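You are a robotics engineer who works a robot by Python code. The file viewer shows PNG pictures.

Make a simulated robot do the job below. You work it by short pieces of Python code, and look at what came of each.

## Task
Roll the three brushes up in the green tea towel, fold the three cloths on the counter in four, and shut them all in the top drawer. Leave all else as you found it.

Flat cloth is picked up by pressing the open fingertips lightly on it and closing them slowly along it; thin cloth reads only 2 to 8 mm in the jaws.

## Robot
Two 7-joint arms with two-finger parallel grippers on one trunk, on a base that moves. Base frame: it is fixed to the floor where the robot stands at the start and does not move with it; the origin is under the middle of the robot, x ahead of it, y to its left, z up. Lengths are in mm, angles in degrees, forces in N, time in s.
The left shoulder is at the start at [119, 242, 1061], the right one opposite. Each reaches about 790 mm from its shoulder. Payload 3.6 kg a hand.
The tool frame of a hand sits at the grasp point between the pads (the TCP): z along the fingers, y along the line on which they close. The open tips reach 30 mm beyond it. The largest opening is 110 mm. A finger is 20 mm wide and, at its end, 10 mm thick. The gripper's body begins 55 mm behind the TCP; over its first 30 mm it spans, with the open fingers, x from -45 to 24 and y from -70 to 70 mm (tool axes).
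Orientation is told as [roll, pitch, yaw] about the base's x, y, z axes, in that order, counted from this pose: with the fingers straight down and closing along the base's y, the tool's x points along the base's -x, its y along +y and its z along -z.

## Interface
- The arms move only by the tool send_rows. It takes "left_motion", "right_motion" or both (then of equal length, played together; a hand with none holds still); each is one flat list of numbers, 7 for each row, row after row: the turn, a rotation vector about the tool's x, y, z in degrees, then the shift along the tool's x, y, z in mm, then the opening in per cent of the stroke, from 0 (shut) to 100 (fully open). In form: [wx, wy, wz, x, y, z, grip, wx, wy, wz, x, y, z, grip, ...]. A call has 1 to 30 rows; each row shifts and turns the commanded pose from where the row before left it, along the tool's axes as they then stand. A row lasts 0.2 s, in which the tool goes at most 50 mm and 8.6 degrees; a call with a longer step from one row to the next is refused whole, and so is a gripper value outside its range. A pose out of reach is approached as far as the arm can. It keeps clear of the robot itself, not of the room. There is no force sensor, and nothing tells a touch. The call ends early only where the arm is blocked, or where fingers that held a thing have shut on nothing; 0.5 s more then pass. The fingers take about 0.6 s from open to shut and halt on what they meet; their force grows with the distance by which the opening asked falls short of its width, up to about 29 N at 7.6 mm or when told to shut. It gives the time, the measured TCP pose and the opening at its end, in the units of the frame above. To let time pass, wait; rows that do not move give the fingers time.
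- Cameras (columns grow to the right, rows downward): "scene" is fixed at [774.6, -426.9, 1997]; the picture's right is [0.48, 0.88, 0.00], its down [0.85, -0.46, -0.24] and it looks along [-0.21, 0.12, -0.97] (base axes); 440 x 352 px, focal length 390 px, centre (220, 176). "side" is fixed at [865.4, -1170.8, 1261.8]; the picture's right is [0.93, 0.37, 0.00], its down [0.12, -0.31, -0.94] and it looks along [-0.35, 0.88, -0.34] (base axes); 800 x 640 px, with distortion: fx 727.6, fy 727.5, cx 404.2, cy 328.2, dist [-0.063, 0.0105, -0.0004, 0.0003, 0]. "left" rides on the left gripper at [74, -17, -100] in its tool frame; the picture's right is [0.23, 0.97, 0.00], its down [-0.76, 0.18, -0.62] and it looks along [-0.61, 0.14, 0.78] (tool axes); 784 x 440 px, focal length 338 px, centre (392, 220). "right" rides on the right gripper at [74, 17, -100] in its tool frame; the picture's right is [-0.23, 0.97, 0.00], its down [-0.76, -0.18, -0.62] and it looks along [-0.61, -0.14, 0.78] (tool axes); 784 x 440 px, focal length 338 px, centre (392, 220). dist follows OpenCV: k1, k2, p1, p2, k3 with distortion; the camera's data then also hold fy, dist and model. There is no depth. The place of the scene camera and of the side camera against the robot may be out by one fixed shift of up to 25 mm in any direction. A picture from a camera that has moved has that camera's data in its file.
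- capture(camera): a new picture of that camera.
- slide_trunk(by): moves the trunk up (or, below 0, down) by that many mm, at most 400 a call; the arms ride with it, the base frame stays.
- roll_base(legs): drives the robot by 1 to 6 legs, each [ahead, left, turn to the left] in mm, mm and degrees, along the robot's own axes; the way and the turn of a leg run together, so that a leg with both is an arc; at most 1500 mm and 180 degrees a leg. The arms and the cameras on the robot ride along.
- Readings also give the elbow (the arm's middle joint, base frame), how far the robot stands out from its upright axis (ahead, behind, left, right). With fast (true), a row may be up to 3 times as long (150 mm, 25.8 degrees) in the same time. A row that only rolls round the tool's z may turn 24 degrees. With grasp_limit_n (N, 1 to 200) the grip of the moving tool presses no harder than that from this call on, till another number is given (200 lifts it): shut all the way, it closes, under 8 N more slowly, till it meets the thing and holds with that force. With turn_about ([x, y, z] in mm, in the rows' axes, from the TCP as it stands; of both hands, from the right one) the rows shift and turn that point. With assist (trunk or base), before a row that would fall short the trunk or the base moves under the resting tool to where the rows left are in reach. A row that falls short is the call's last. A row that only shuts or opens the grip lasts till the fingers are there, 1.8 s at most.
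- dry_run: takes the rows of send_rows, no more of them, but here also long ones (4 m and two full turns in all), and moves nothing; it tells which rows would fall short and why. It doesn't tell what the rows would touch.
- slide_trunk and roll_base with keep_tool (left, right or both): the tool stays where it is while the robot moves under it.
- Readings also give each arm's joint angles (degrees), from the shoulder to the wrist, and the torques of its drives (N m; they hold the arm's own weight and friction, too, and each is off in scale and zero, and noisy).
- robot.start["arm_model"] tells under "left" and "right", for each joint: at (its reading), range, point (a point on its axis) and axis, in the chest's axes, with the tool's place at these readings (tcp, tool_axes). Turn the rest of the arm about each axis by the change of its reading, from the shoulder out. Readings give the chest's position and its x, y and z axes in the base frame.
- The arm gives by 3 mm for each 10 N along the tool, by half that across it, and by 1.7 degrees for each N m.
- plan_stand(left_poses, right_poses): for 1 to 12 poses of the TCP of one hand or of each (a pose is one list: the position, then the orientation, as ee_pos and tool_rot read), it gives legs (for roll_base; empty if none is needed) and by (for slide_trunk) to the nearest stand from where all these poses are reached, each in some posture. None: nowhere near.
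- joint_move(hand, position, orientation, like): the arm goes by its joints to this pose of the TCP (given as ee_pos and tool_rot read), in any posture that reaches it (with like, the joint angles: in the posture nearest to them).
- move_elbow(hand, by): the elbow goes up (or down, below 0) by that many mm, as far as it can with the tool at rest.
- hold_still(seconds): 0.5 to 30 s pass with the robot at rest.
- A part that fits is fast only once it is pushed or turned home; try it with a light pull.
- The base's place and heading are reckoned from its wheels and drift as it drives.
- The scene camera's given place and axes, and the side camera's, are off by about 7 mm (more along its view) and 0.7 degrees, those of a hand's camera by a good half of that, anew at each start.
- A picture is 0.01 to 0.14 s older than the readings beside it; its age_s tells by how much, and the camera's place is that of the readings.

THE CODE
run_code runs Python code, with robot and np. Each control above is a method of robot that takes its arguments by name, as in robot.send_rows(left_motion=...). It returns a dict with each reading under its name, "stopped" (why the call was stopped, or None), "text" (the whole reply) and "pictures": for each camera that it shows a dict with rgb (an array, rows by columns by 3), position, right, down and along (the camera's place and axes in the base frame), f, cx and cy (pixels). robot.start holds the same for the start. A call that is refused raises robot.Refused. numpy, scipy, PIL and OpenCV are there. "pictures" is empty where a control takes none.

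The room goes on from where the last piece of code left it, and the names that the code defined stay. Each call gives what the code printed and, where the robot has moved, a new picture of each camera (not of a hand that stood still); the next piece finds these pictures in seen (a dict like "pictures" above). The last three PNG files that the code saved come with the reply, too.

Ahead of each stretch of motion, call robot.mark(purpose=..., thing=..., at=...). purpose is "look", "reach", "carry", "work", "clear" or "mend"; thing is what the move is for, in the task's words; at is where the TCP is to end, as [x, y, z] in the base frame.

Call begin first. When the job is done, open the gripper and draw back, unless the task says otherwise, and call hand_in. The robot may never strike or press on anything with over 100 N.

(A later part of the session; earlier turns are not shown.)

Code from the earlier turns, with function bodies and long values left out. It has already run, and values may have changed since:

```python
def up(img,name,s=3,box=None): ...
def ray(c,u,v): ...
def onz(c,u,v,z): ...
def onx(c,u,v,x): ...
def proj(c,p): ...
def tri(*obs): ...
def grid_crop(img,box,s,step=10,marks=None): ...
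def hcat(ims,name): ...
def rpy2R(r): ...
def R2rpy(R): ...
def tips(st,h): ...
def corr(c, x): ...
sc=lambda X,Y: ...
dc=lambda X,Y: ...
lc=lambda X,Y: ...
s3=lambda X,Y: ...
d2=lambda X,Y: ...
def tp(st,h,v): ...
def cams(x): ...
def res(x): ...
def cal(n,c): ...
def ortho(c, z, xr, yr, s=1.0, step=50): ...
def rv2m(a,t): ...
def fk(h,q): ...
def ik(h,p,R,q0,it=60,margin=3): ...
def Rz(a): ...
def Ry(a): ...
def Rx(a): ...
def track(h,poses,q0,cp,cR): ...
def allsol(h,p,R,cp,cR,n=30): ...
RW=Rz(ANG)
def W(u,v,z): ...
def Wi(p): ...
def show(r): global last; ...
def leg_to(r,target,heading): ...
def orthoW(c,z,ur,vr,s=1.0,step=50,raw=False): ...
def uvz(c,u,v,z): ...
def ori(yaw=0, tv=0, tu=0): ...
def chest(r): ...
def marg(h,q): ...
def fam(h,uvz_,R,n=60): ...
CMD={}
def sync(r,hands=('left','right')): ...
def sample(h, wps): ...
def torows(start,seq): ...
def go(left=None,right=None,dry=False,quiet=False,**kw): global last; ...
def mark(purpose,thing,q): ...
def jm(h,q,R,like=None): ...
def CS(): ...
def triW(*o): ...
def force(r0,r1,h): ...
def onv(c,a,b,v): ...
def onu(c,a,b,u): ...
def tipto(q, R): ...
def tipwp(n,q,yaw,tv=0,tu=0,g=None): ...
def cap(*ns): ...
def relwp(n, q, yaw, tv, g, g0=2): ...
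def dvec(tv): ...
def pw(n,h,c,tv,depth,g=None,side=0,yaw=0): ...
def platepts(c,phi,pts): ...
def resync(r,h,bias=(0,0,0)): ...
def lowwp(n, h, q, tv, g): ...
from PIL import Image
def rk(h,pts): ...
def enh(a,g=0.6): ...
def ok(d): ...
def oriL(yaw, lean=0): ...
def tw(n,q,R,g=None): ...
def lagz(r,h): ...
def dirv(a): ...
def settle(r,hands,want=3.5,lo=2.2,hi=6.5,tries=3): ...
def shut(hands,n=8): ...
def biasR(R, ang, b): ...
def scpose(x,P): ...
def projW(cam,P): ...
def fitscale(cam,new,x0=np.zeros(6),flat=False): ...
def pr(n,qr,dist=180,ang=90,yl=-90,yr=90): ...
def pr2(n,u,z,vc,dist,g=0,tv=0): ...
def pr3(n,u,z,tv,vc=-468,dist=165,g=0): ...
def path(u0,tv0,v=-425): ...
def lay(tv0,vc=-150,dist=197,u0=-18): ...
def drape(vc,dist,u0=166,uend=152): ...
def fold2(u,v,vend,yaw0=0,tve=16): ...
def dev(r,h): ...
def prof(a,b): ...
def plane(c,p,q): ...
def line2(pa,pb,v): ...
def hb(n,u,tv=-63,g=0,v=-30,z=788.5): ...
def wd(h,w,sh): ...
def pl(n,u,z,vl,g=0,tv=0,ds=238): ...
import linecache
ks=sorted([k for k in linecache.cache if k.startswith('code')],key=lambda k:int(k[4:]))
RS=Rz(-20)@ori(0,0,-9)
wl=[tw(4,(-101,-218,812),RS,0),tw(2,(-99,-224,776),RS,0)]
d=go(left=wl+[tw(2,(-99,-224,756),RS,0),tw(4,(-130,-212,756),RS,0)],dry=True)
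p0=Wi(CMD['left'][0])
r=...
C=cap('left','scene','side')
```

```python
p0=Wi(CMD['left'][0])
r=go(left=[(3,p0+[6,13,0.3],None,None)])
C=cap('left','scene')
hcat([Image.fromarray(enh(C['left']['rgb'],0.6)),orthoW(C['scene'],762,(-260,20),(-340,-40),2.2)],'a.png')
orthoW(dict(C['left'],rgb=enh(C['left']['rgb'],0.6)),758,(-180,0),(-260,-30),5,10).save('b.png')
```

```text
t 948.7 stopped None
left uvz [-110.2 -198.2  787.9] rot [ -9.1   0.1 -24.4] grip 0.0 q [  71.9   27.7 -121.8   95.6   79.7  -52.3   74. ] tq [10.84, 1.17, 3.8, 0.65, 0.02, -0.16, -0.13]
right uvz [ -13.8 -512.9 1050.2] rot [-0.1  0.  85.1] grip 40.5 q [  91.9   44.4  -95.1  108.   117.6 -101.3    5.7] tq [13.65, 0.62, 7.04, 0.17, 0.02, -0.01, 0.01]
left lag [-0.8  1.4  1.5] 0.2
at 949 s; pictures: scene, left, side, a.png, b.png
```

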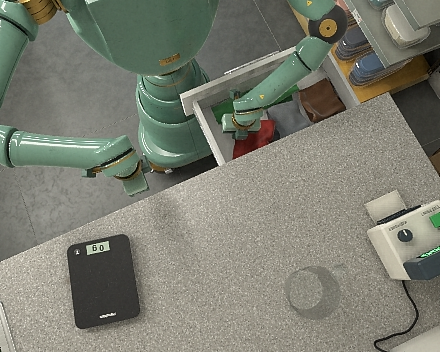

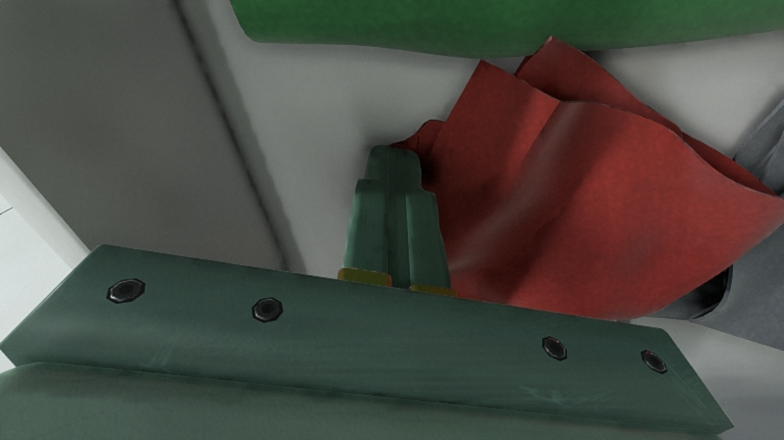

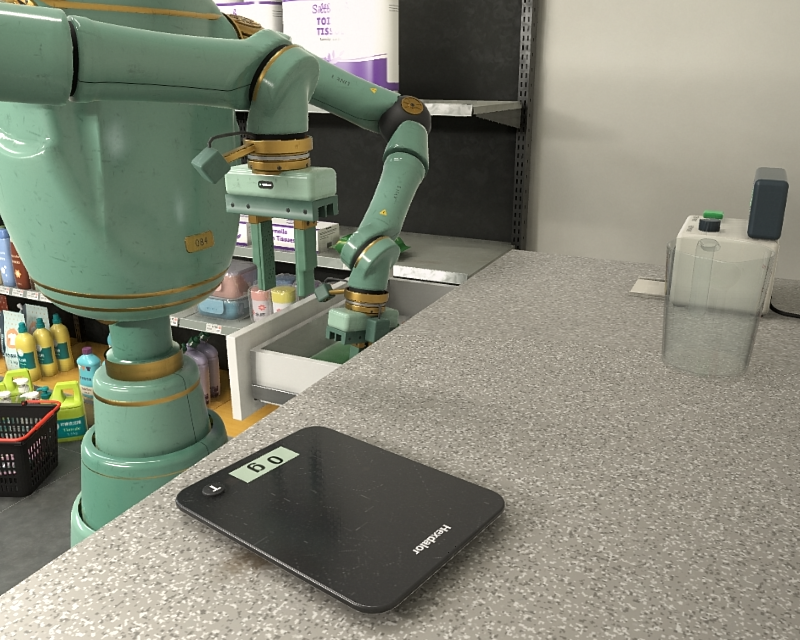

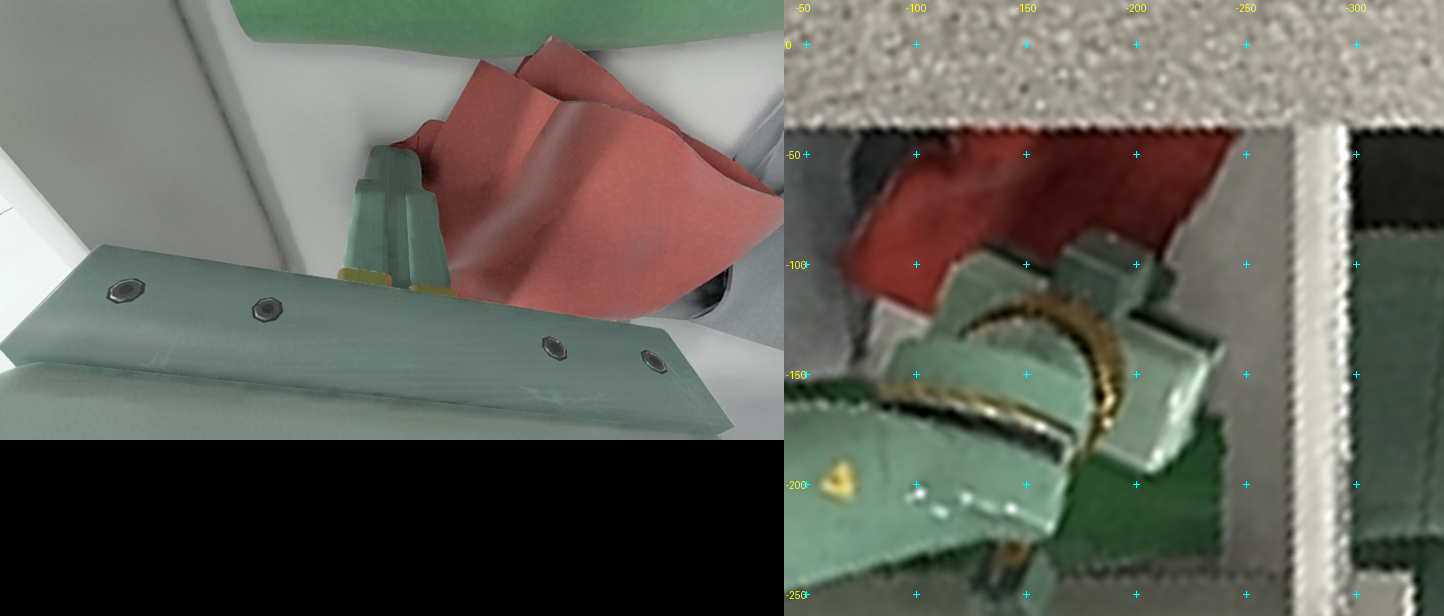

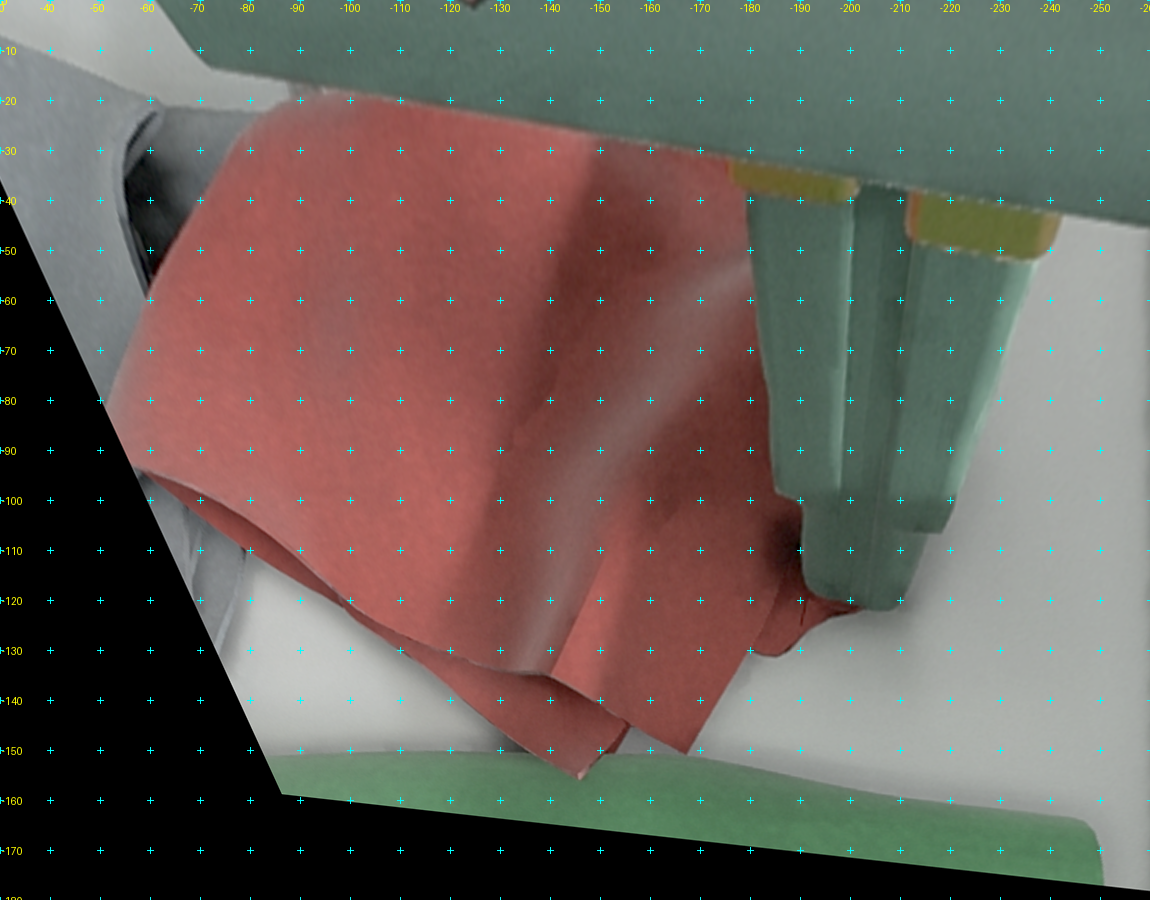

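```python
mark('clear','red cloth',(-135,-110,930))
wl=[tw(1,(-111,-206,768),RS,0),tw(2,(-112,-202,810),RS,0),tipwp(6,(-135,-110,900),-30,0,0,0)]
r=go(left=wl)
C=cap('left','scene','side','right')
Image.fromarray(enh(C['left']['rgb'],0.6)).resize((1568,880),Image.BICUBIC).save('a.png')
hcat([orthoW(dict(C['left'],rgb=enh(C['left']['rgb'],0.6)),762,(-260,40),(-300,200),2.2,20),orthoW(C['scene'],762,(-260,20),(-300,200),1.5)],'b.png')
```

```text
t 951.1 stopped None
left uvz [-135.3 -108.3  929.6] rot [ -0.4  -0.2 -34. ] grip 0.0 q [  92.8   48.2 -124.9  127.1   86.   -73.4   76.1] tq [9.69, 0.0, 5.06, 1.06, 0.1, -0.05, -0.15]
right uvz [ -13.6 -512.9 1050.2] rot [-0.1  0.  85.1] grip 40.5 q [  91.8   44.4  -95.1  107.9  117.6 -101.3    5.7] tq [13.45, 0.62, 7.01, 0.31, -0.02, 0.02, -0.01]
left lag [-0.3  1.7 -0.4] 0.5
at 951 s; pictures: scene, left, side, a.png, b.png
```

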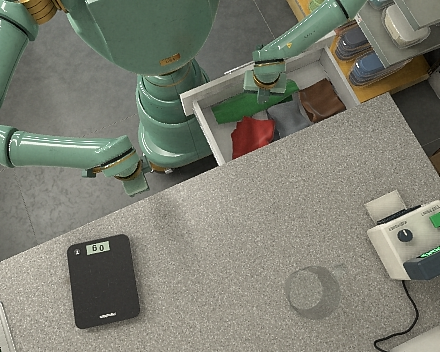

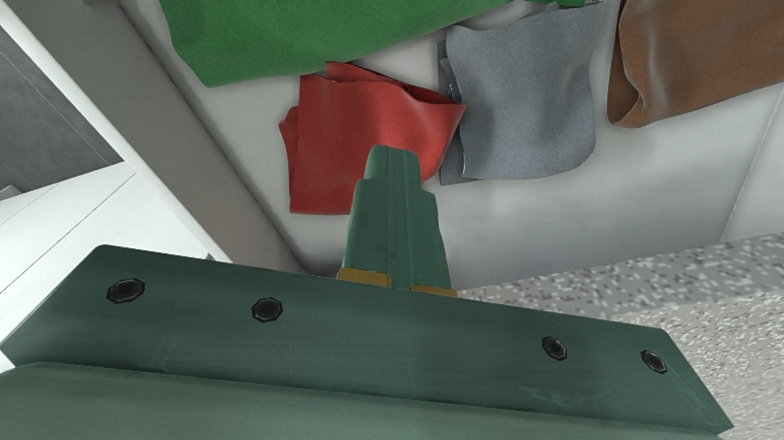

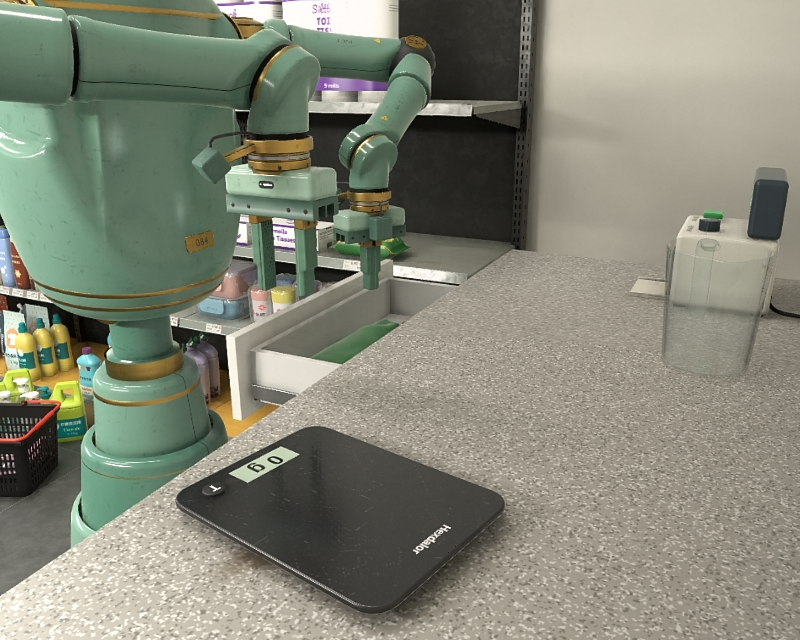

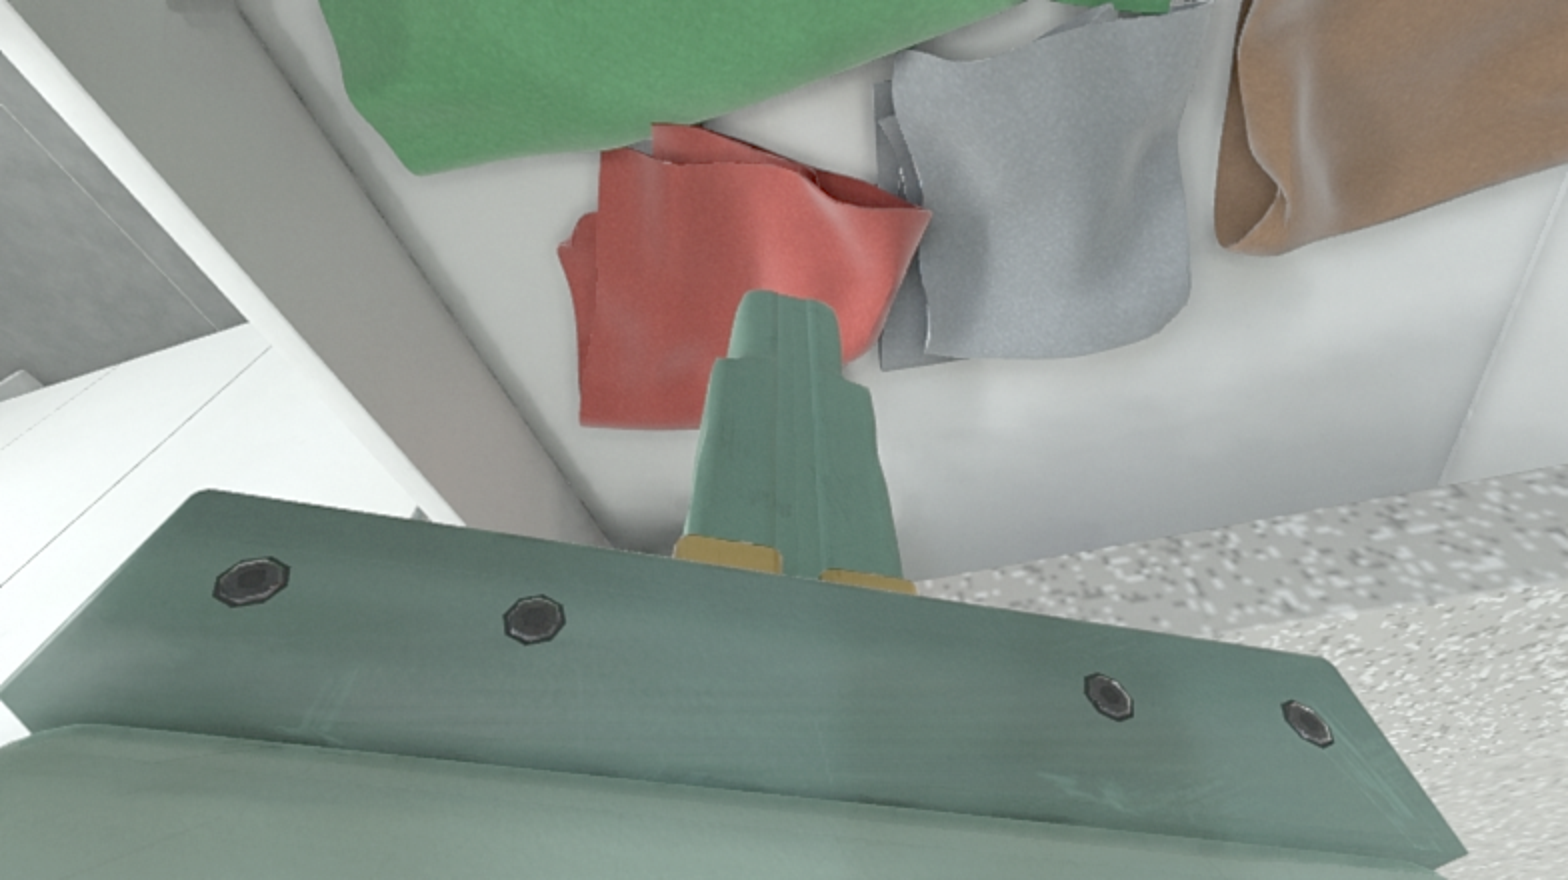

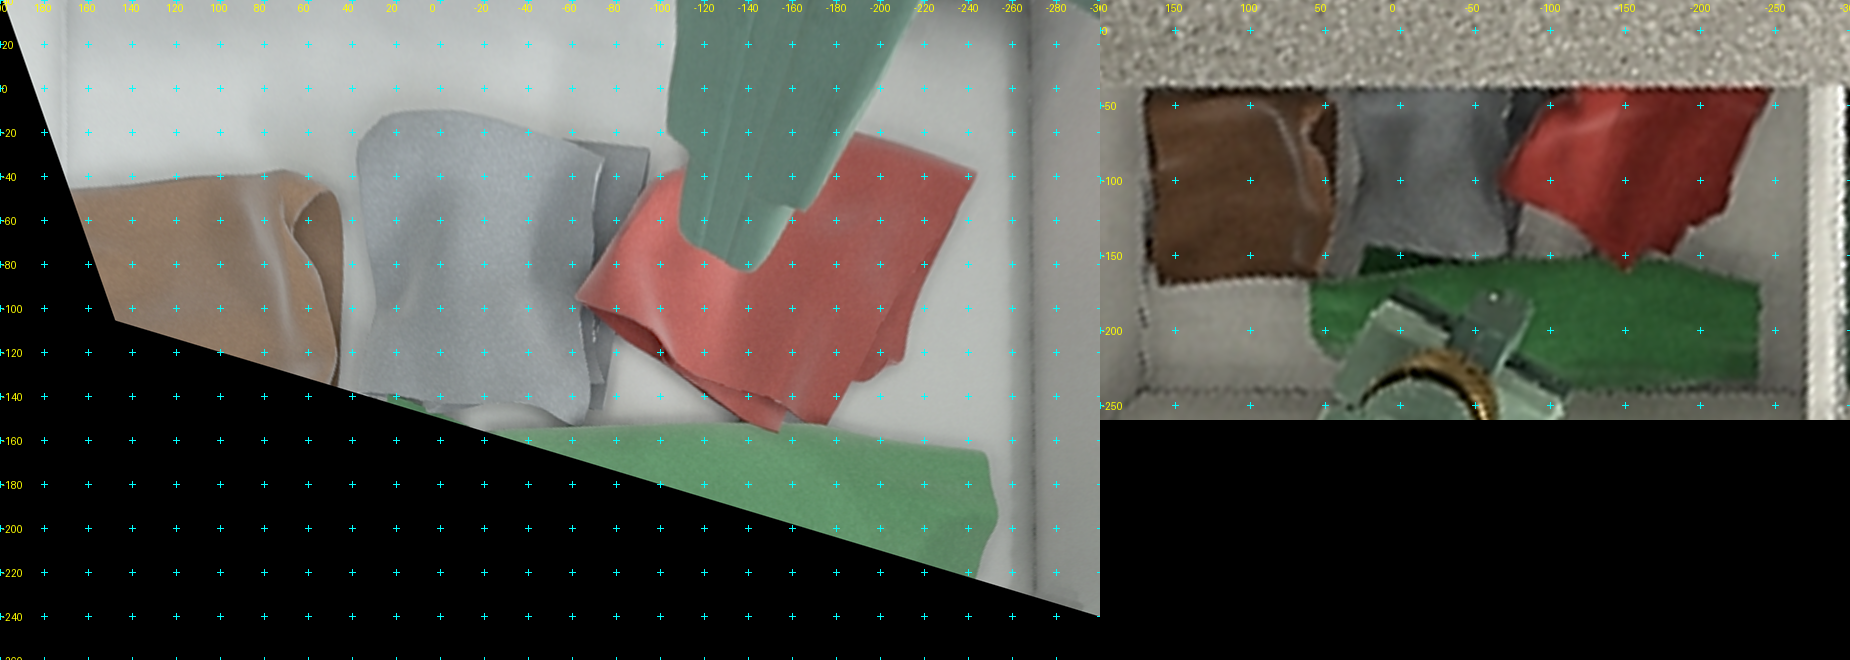

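```python
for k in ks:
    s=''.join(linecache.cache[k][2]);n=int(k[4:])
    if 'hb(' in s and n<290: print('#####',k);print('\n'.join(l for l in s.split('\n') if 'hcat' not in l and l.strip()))
print(r['left_elbow'],Wi(r['left_elbow']),r['chest position'])
SH=np.array([-400,-72,1284.])
wl=[tipwp(6,(-112,-35,908),-65,-33,0,15),tipwp(5,(-150,0,917),-90,-60,0,28),tipwp(3,(-235,0,928),-90,-70,0,34),tipwp(3,(-328,-10,905),-90,-68,0,34),tipwp(4,(-340,-28,806),-90,-63,0,34)]
print(wd('left',wl,SH))
d=go(left=wl+[hb(2,-319,g=34,z=792.5),hb(4,-160,z=791),hb(4,-4)],dry=True)
```

```text
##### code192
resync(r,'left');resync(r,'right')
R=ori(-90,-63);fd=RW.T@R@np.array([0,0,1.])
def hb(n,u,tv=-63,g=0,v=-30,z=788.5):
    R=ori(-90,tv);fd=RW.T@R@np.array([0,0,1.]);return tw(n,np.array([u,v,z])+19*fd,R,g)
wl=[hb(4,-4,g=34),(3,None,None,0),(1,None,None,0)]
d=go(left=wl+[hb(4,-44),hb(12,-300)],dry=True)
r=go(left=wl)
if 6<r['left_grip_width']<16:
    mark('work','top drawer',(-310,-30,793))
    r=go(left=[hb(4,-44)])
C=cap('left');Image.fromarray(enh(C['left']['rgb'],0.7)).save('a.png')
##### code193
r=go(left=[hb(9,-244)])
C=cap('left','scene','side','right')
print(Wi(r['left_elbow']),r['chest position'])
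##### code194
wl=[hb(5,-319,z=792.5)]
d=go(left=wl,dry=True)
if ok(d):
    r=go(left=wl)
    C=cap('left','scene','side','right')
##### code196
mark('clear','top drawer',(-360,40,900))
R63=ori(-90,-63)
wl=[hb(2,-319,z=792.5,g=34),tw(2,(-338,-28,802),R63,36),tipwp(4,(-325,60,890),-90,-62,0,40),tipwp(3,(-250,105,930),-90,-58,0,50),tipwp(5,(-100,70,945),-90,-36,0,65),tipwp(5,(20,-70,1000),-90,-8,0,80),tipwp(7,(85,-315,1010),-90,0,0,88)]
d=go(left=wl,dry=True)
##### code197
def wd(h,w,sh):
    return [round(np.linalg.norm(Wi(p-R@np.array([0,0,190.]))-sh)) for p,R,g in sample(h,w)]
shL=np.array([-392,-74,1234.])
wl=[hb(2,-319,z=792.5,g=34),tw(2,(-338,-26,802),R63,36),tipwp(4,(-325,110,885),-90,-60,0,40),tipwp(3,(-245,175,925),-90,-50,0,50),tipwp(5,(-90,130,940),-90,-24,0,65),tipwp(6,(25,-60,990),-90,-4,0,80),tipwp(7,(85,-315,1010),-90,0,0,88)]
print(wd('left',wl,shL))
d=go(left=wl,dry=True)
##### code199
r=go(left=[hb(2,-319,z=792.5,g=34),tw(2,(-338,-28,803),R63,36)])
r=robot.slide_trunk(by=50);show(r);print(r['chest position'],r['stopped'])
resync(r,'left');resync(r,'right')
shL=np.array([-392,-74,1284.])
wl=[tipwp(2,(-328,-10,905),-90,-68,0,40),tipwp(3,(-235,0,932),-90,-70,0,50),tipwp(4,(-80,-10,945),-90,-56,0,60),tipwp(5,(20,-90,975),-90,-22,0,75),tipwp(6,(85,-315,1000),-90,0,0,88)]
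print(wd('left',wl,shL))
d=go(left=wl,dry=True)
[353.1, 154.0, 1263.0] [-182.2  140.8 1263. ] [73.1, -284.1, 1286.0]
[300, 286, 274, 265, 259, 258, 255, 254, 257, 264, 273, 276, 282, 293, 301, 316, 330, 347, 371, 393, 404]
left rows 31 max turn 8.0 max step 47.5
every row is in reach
at 951 s; pictures: scene, side
```

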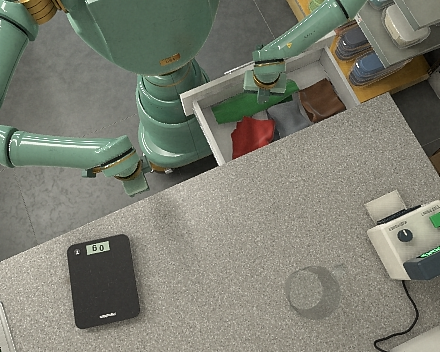

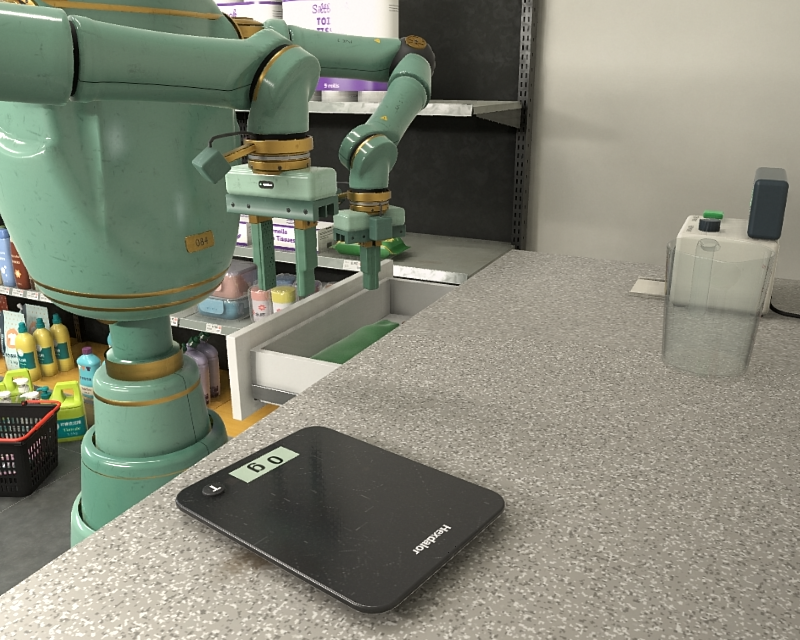

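```python
mk=[]
for z in (700,900,1100,1300):
    for u in (-500,-400,-300,-200): mk.append(projW(C['scene'],[u,300,z])[0])
ms=[projW(C['side'],[u,v,z])[0] for u,v,z in [(-300,300,900),(-300,400,900),(-300,500,900),(-300,300,1200),(-300,400,1200),(-300,500,1200)]]
print(np.round(mk),np.round(ms))
hcat([grid_crop(C['scene']['rgb'],(280,0,440,160),5,20,mk),grid_crop(C['side']['rgb'],(150,0,560,400),2,50,ms)],'a.png')
for px in [(352,85),(335,52),(398,62),(362,35),(392,42)]:
    print(px,[uvz(C['scene'],*px,z).round(0).tolist() for z in (150,500,850)])
```

```text
[[ 313.   -1.]
 [ 325.   20.]
 [ 338.   42.]
 [ 352.   64.]
 [ 326.  -42.]
 [ 340.  -19.]
 [ 356.    5.]
 [ 371.   31.]
 [ 343.  -99.]
 [ 361.  -72.]
 [ 379.  -44.]
 [ 398.  -16.]
 [ 368. -180.]
 [ 390. -149.]
 [ 413. -117.]
 [ 438.  -84.]] [[392. 233.]
 [411. 225.]
 [428. 218.]
 [390.  94.]
 [410.  93.]
 [428.  92.]]
(352, 85) [[-303.0, 547.0, 150.0], [-191.0, 365.0, 500.0], [-79.0, 183.0, 850.0]]
(335, 52) [[-505.0, 558.0, 150.0], [-354.0, 374.0, 500.0], [-204.0, 190.0, 850.0]]
(398, 62) [[-318.0, 822.0, 150.0], [-203.0, 588.0, 500.0], [-88.0, 353.0, 850.0]]
(362, 35) [[-533.0, 733.0, 150.0], [-377.0, 515.0, 500.0], [-221.0, 298.0, 850.0]]
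(392, 42) [[-432.0, 853.0, 150.0], [-295.0, 612.0, 500.0], [-158.0, 372.0, 850.0]]
at 951 s; pictures: a.png
```

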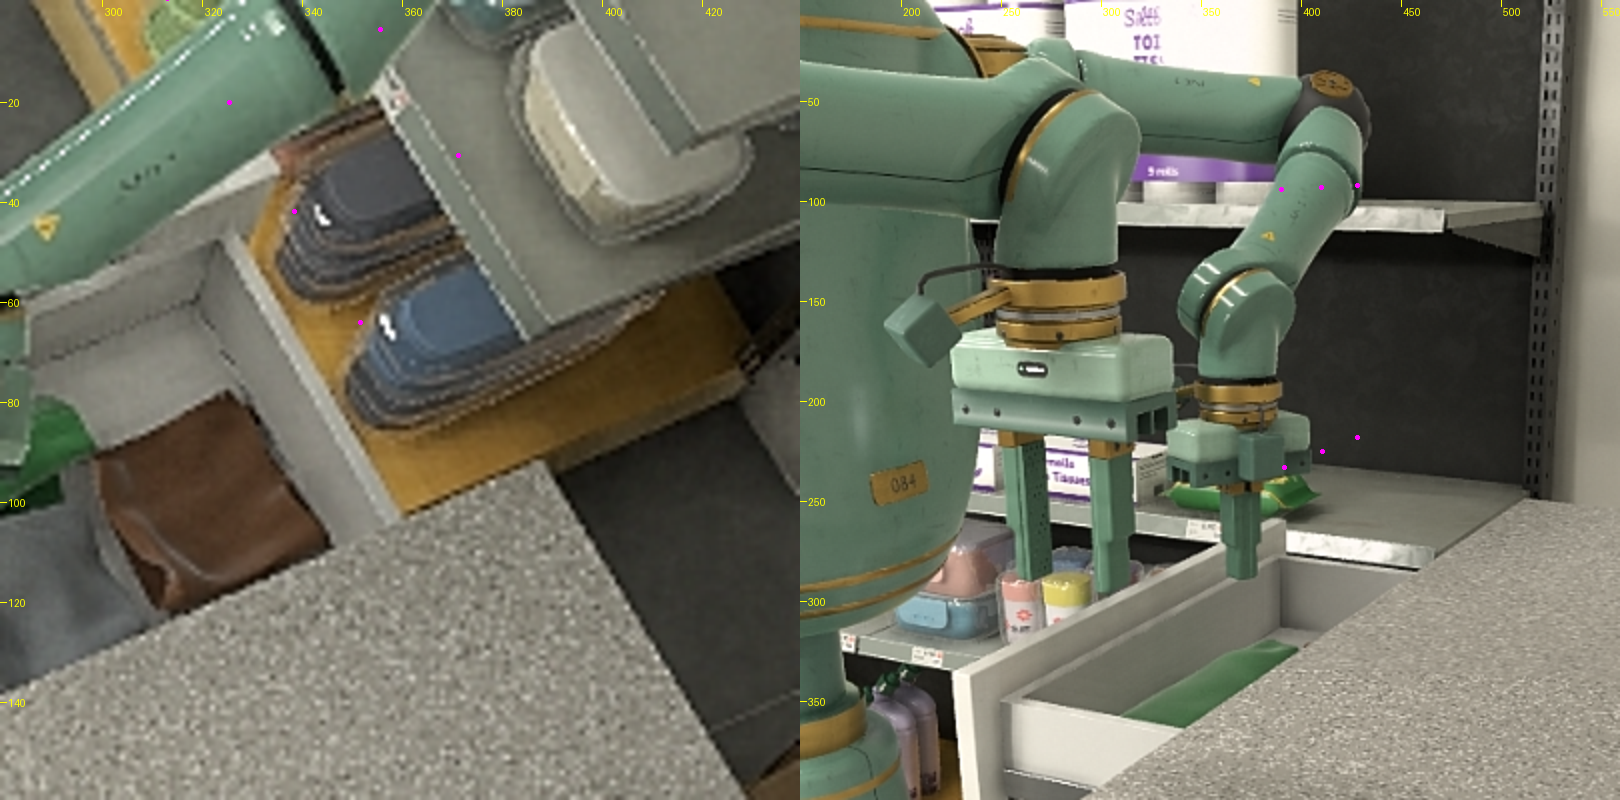

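```python
print(triW((C['scene'],414,30),(C['side'],466,275)) if True else '')
mark('reach','top drawer',(-329,-30,798))
wl=[tipwp(7,(-112,-35,908),-65,-33,0,15),tipwp(6,(-150,0,917),-90,-60,0,28),tipwp(3,(-235,0,928),-90,-70,0,34),tipwp(3,(-328,-10,905),-90,-68,0,34),tipwp(4,(-342,-29,807),-90,-63,0,34)]
r=go(left=wl)
print(Wi(r['left_elbow']))
C=cap('left','scene','side')
mk=projW(C['left'],[[-319,-30,792],[-319,-70,792],[-319,-110,792],[-319,10,792]])
grid_crop(enh(C['left']['rgb'],0.7),(0,0,784,440),2,40,mk).save('a.png')
```

```text
(array([-205.2,  528.1,  757.3]), [1.9, 1.9])
t 956.3 stopped None
left uvz [-369.2  -27.3  819.5] rot [ 63.   -0.1 -94.3] grip 35.1 q [   7.7   54.4 -119.3  107.4  -32.4 -122.    84.9] tq [-2.05, 7.71, -1.98, 3.69, -0.51, -0.7, -0.19]
right uvz [ -13.8 -512.8 1050.4] rot [-0.1  0.  85.1] grip 40.5 q [  91.9   44.4  -95.1  108.   117.6 -101.3    5.7] tq [12.8, 0.61, 6.89, 0.45, 0.04, 0.07, 0.01]
left lag [-0.5  1.7 -1.1] 0.1
[-409.7  164.  1082. ]
at 956 s; pictures: scene, left, side, a.png
```

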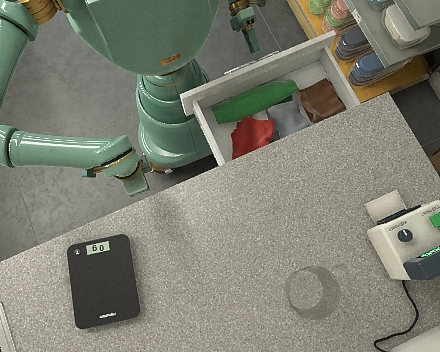

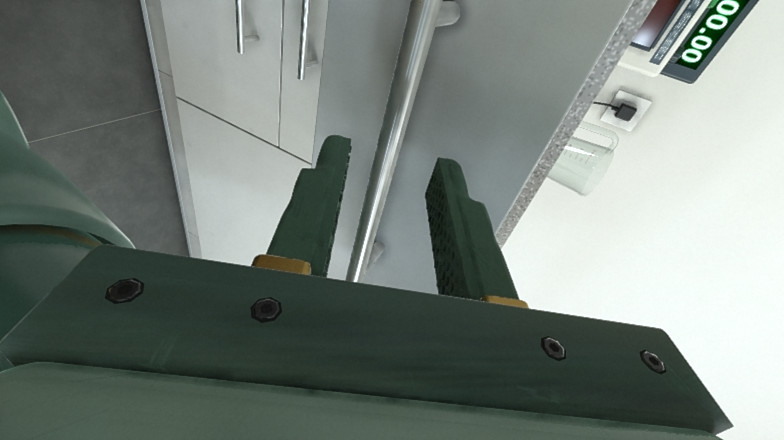

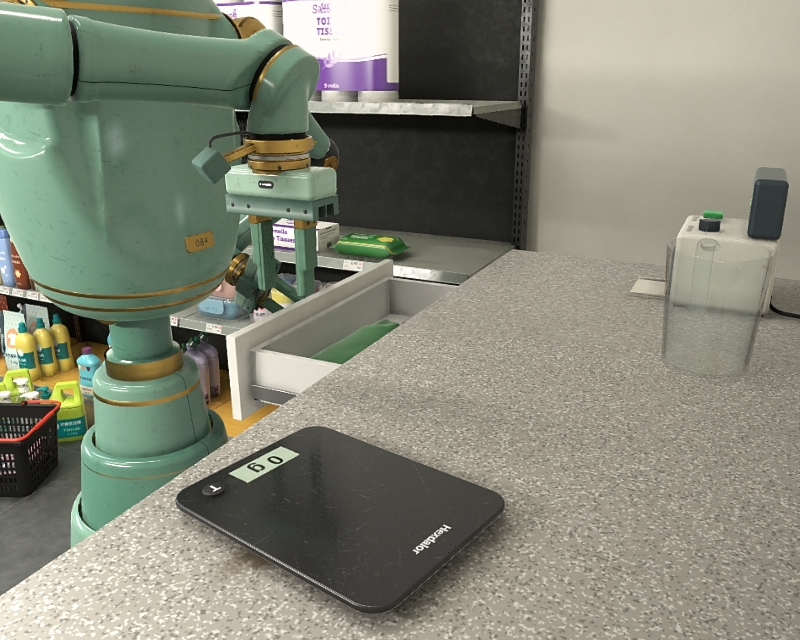

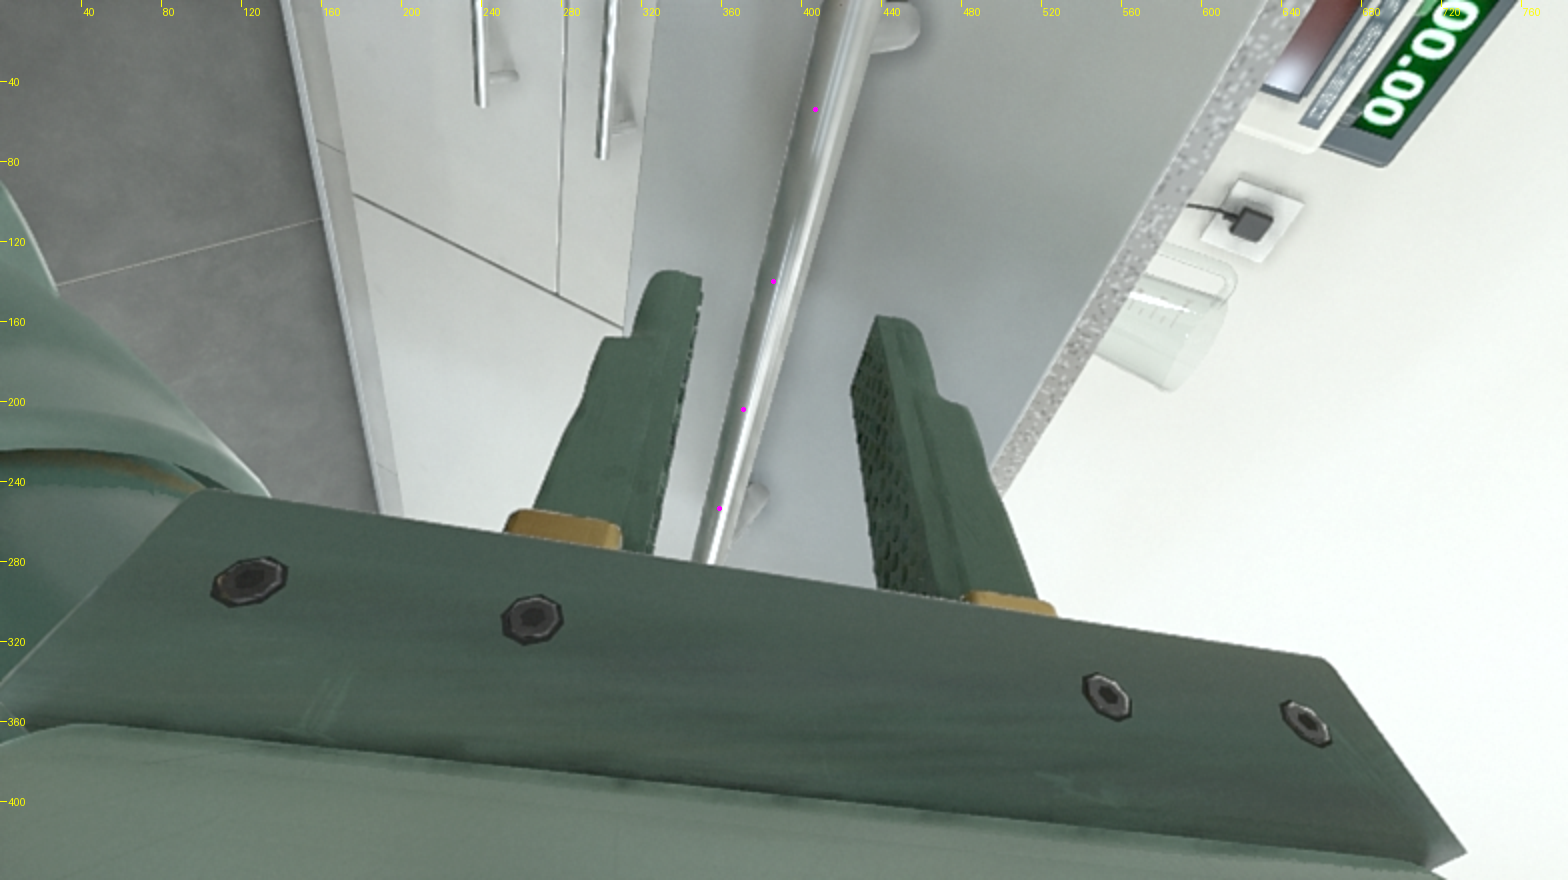

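```python
orthoW(dict(C['scene'],rgb=enh(C['scene']['rgb'],0.7)),765,(-300,0),(-330,220),2.6).save('a.png')
r=go(left=[hb(3,-319,g=34,z=793),(3,None,None,0),(1,None,None,0)])
if 8<r['left_grip_width']<15:
    mark('work','top drawer',(-14,-30,793))
    r=go(left=[hb(2,-303,z=792.5),hb(2,-265,z=792),hb(7,-90,z=790),hb(2,-50,z=789.5),hb(2,-26,z=789)])
    print(Wi(r['left_elbow']))
    C=cap('left','scene','side','right')
    hcat([Image.fromarray(enh(C['left']['rgb'],0.7)),Image.fromarray(enh(C['right']['rgb'],0.7))],'b.png')
```

```text
t 958.6 stopped None
left uvz [-329.1  -28.7  799.2] rot [ 63.5   0.3 -94.5] grip 11.9 q [  12.7   53.1 -118.2  104.7  -31.8 -115.5   82.4] tq [-2.39, 6.72, -2.05, 2.4, 0.57, 0.82, -0.06]
right uvz [ -13.9 -513.  1050.1] rot [-0.1  0.  85.1] grip 40.5 q [  91.9   44.4  -95.1  108.   117.6 -101.3    5.7] tq [13.61, 0.45, 6.91, 0.45, 0.04, 0.0, 0.01]
left lag [-0.3  1.3  1.2] 0.6
t 962.0 stopped None
left uvz [-37.  -24.  796.6] rot [ 63.4   0.3 -94.2] grip 11.9 q [  51.    47.6 -119.2   93.7  -19.7  -75.9   66.1] tq [5.06, -1.74, 2.79, 3.74, -0.42, 1.09, 0.07]
right uvz [ -14.4 -512.4 1050.7] rot [-0.2  0.  85.1] grip 40.5 q [  91.9   44.4  -95.1  108.   117.6 -101.3    5.7] tq [13.05, 0.59, 6.87, 0.13, 0.03, 0.02, -0.01]
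left lag [-1.2  6.   2.6] 0.5
[-251.2  137.6 1117.2]
at 962 s; pictures: scene, left, side, a.png, b.png
```

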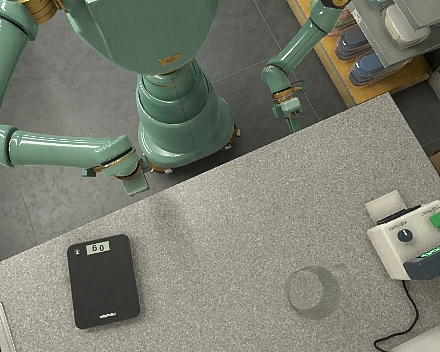

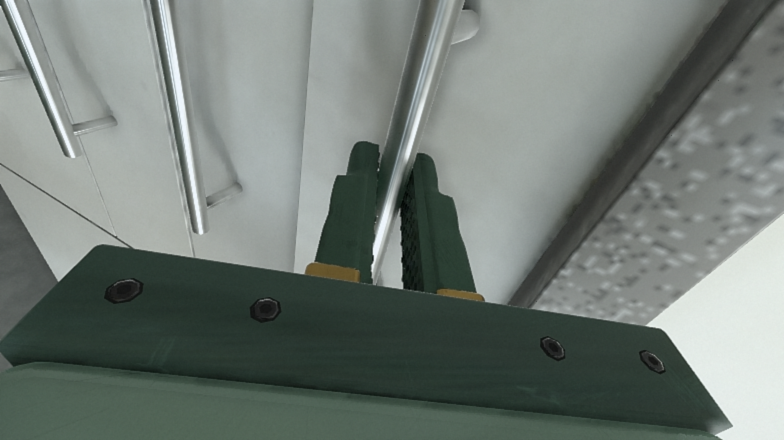

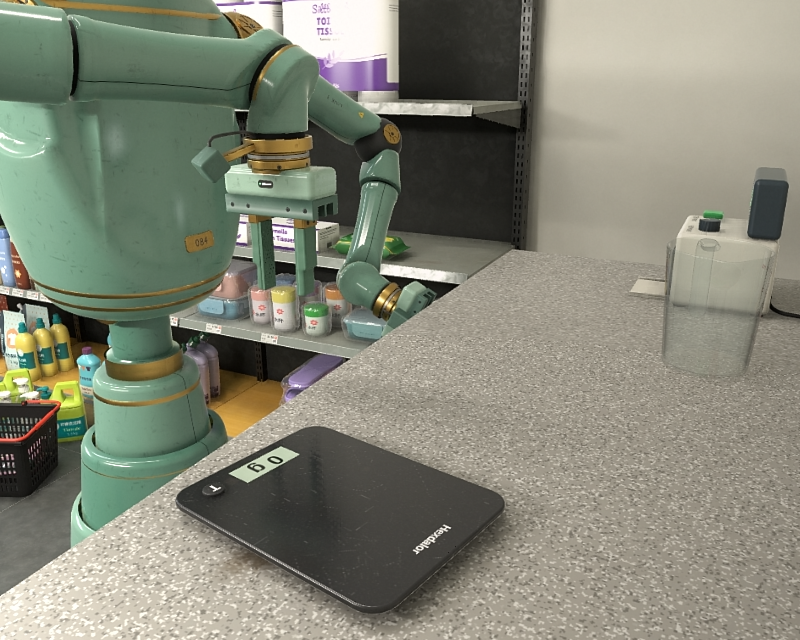

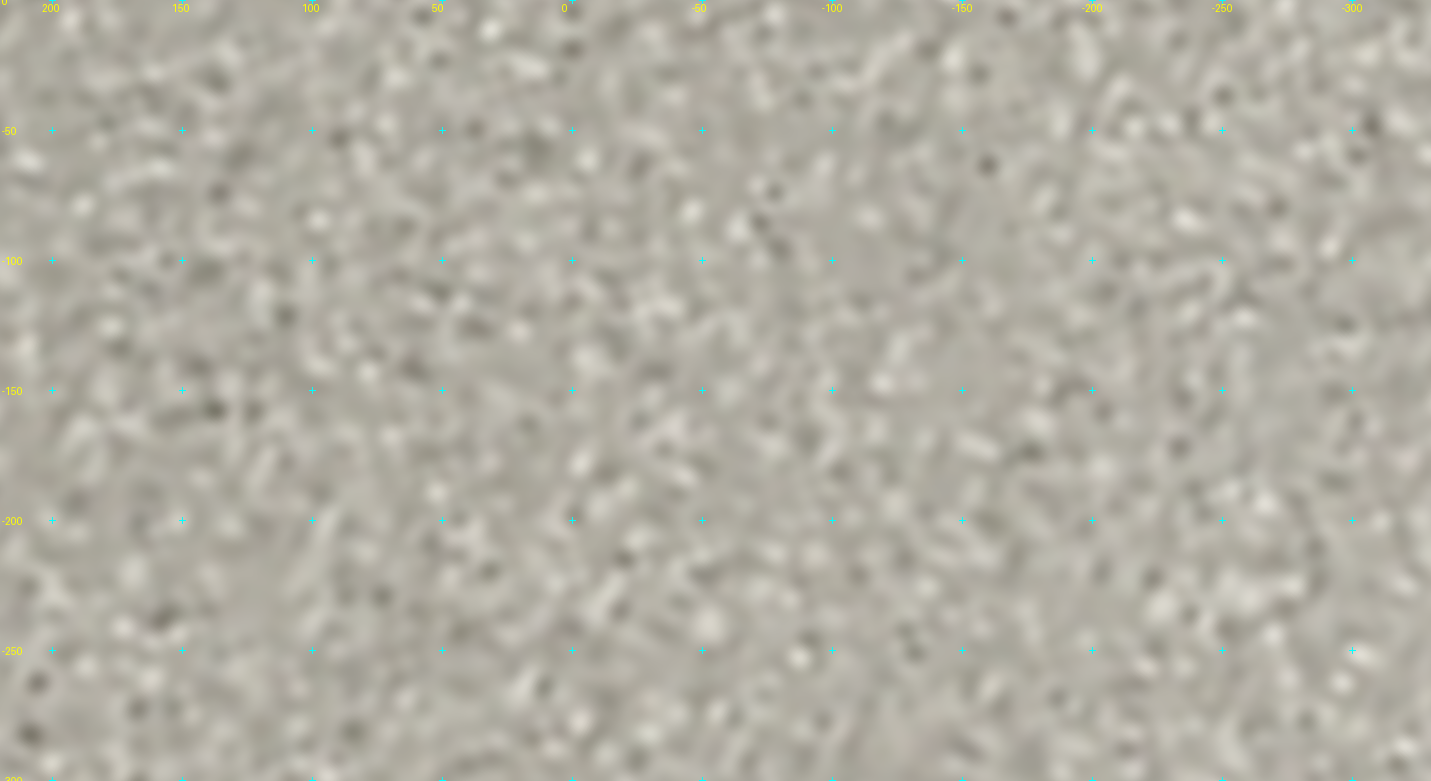

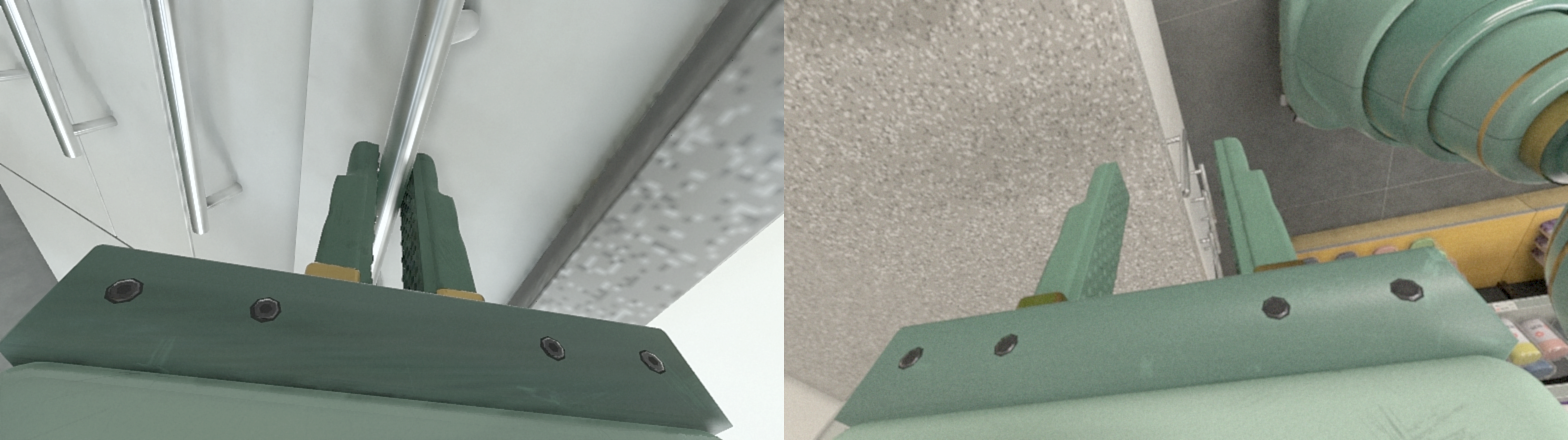

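```python
r=go(left=[hb(2,-12,v=-25,z=790.5),hb(2,-3,v=-25,z=790)])
if (RW.T@(np.array(r['left_ee_pos'])-CMD['left'][0]))[0]>-2.2:
    r=go(left=[hb(2,1,v=-25,z=790)])
C=cap('left','right')
hcat([Image.fromarray(enh(C['left']['rgb'],0.7)),grid_crop(enh(C['right']['rgb'],0.7),(340,100,480,300),2.2,20)],'b.png')
```

```text
t 963.1 stopped None
left uvz [-15.4 -23.7 796.2] rot [ 63.3   0.3 -94.2] grip 11.9 q [  52.5   46.4 -118.5   90.7  -19.6  -72.3   65.2] tq [7.6, 5.23, 3.37, 0.23, 0.16, 0.14, 0.08]
right uvz [ -14.3 -513.2 1050.5] rot [-0.1  0.  85.1] grip 40.5 q [  91.9   44.4  -95.1  108.   117.6 -101.3    5.7] tq [12.98, 0.56, 7.01, 0.09, 0.07, 0.03, -0.04]
left lag [-2.6  1.3  1.2] 0.4
at 963 s; pictures: scene, left, side, b.png
```

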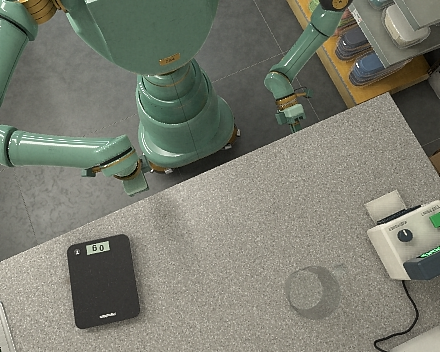

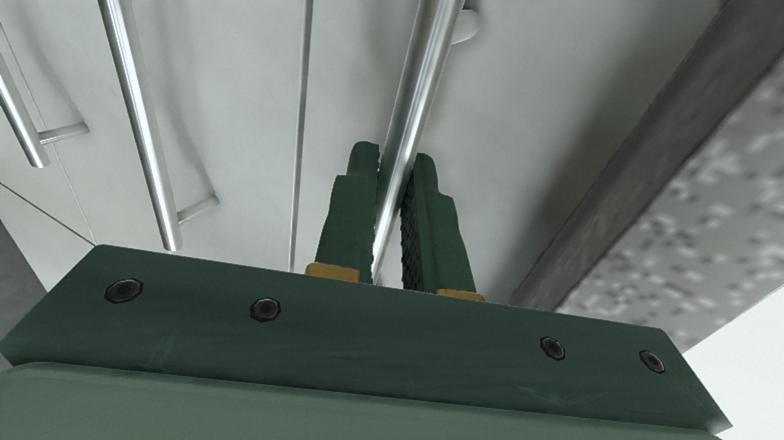

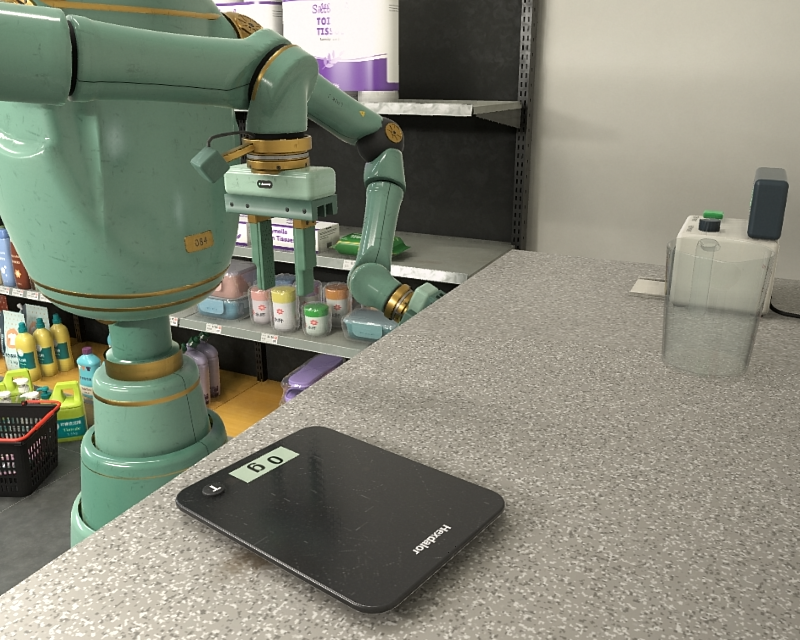

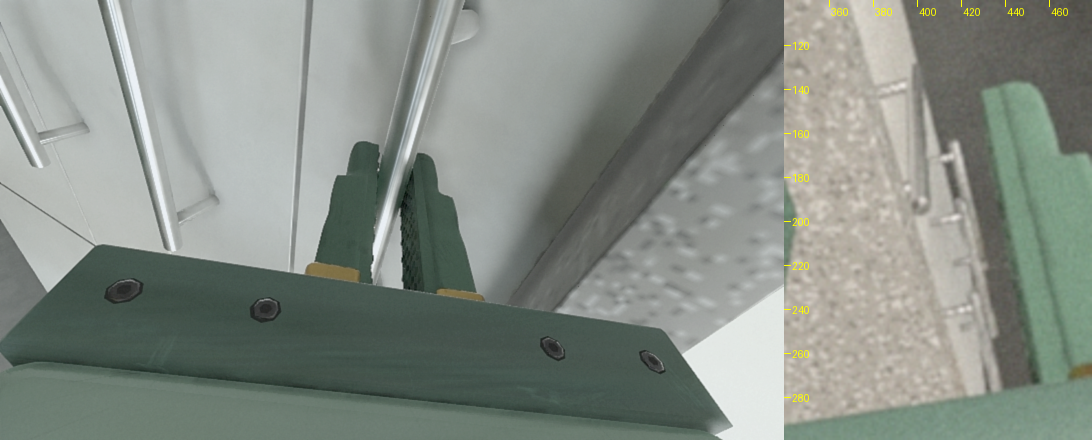

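```python
u0=Wi(r['left_ee_pos'])[0]
r=go(left=[hb(1,0,v=-25,z=790)],quiet=True);du=Wi(r['left_ee_pos'])[0]-u0;print('moved',du)
if du<2.2:
    mark('clear','top drawer',(-150,-24,860))
    r=go(left=[hb(2,-2.5,v=-24,z=790.5,g=34),tipwp(3,(-35,-24,806),-90,-63,0,38),tipwp(4,(-125,-24,848),-90,-63,0,80)])
C=cap('left','right','scene','side')
hcat([Image.fromarray(enh(C['left']['rgb'],0.7)),grid_crop(enh(C['right']['rgb'],0.7),(340,100,480,300),2.2,20)],'b.png')
hcat([Image.fromarray(robot.start['pictures']['scene']['rgb']).resize((880,704),Image.BICUBIC),Image.fromarray(C['scene']['rgb']).resize((880,704),Image.BICUBIC)],'a.png')
hcat([Image.fromarray(robot.start['pictures']['side']['rgb']),Image.fromarray(C['side']['rgb'])],'c.png')
```

```text
left lag [-5.6  1.3  1.2] 0.4
moved 0.0
t 966.1 stopped None
left uvz [-152.2  -22.   861. ] rot [ 63.1  -0.4 -94.2] grip 79.9 q [  44.6   62.  -121.3  119.7  -22.8  -92.7   64.5] tq [3.99, 5.78, 2.24, 3.12, -0.73, -0.69, -0.13]
right uvz [ -13.5 -512.7 1050.1] rot [-0.1  0.  85.1] grip 40.5 q [  91.9   44.4  -95.1  107.9  117.6 -101.3    5.7] tq [13.57, 0.44, 6.7, 0.3, 0.04, 0.01, -0.01]
left lag [-0.5  2.  -0.6] 0.4
at 966 s; pictures: scene, left, side, b.png, a.png, c.png
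```

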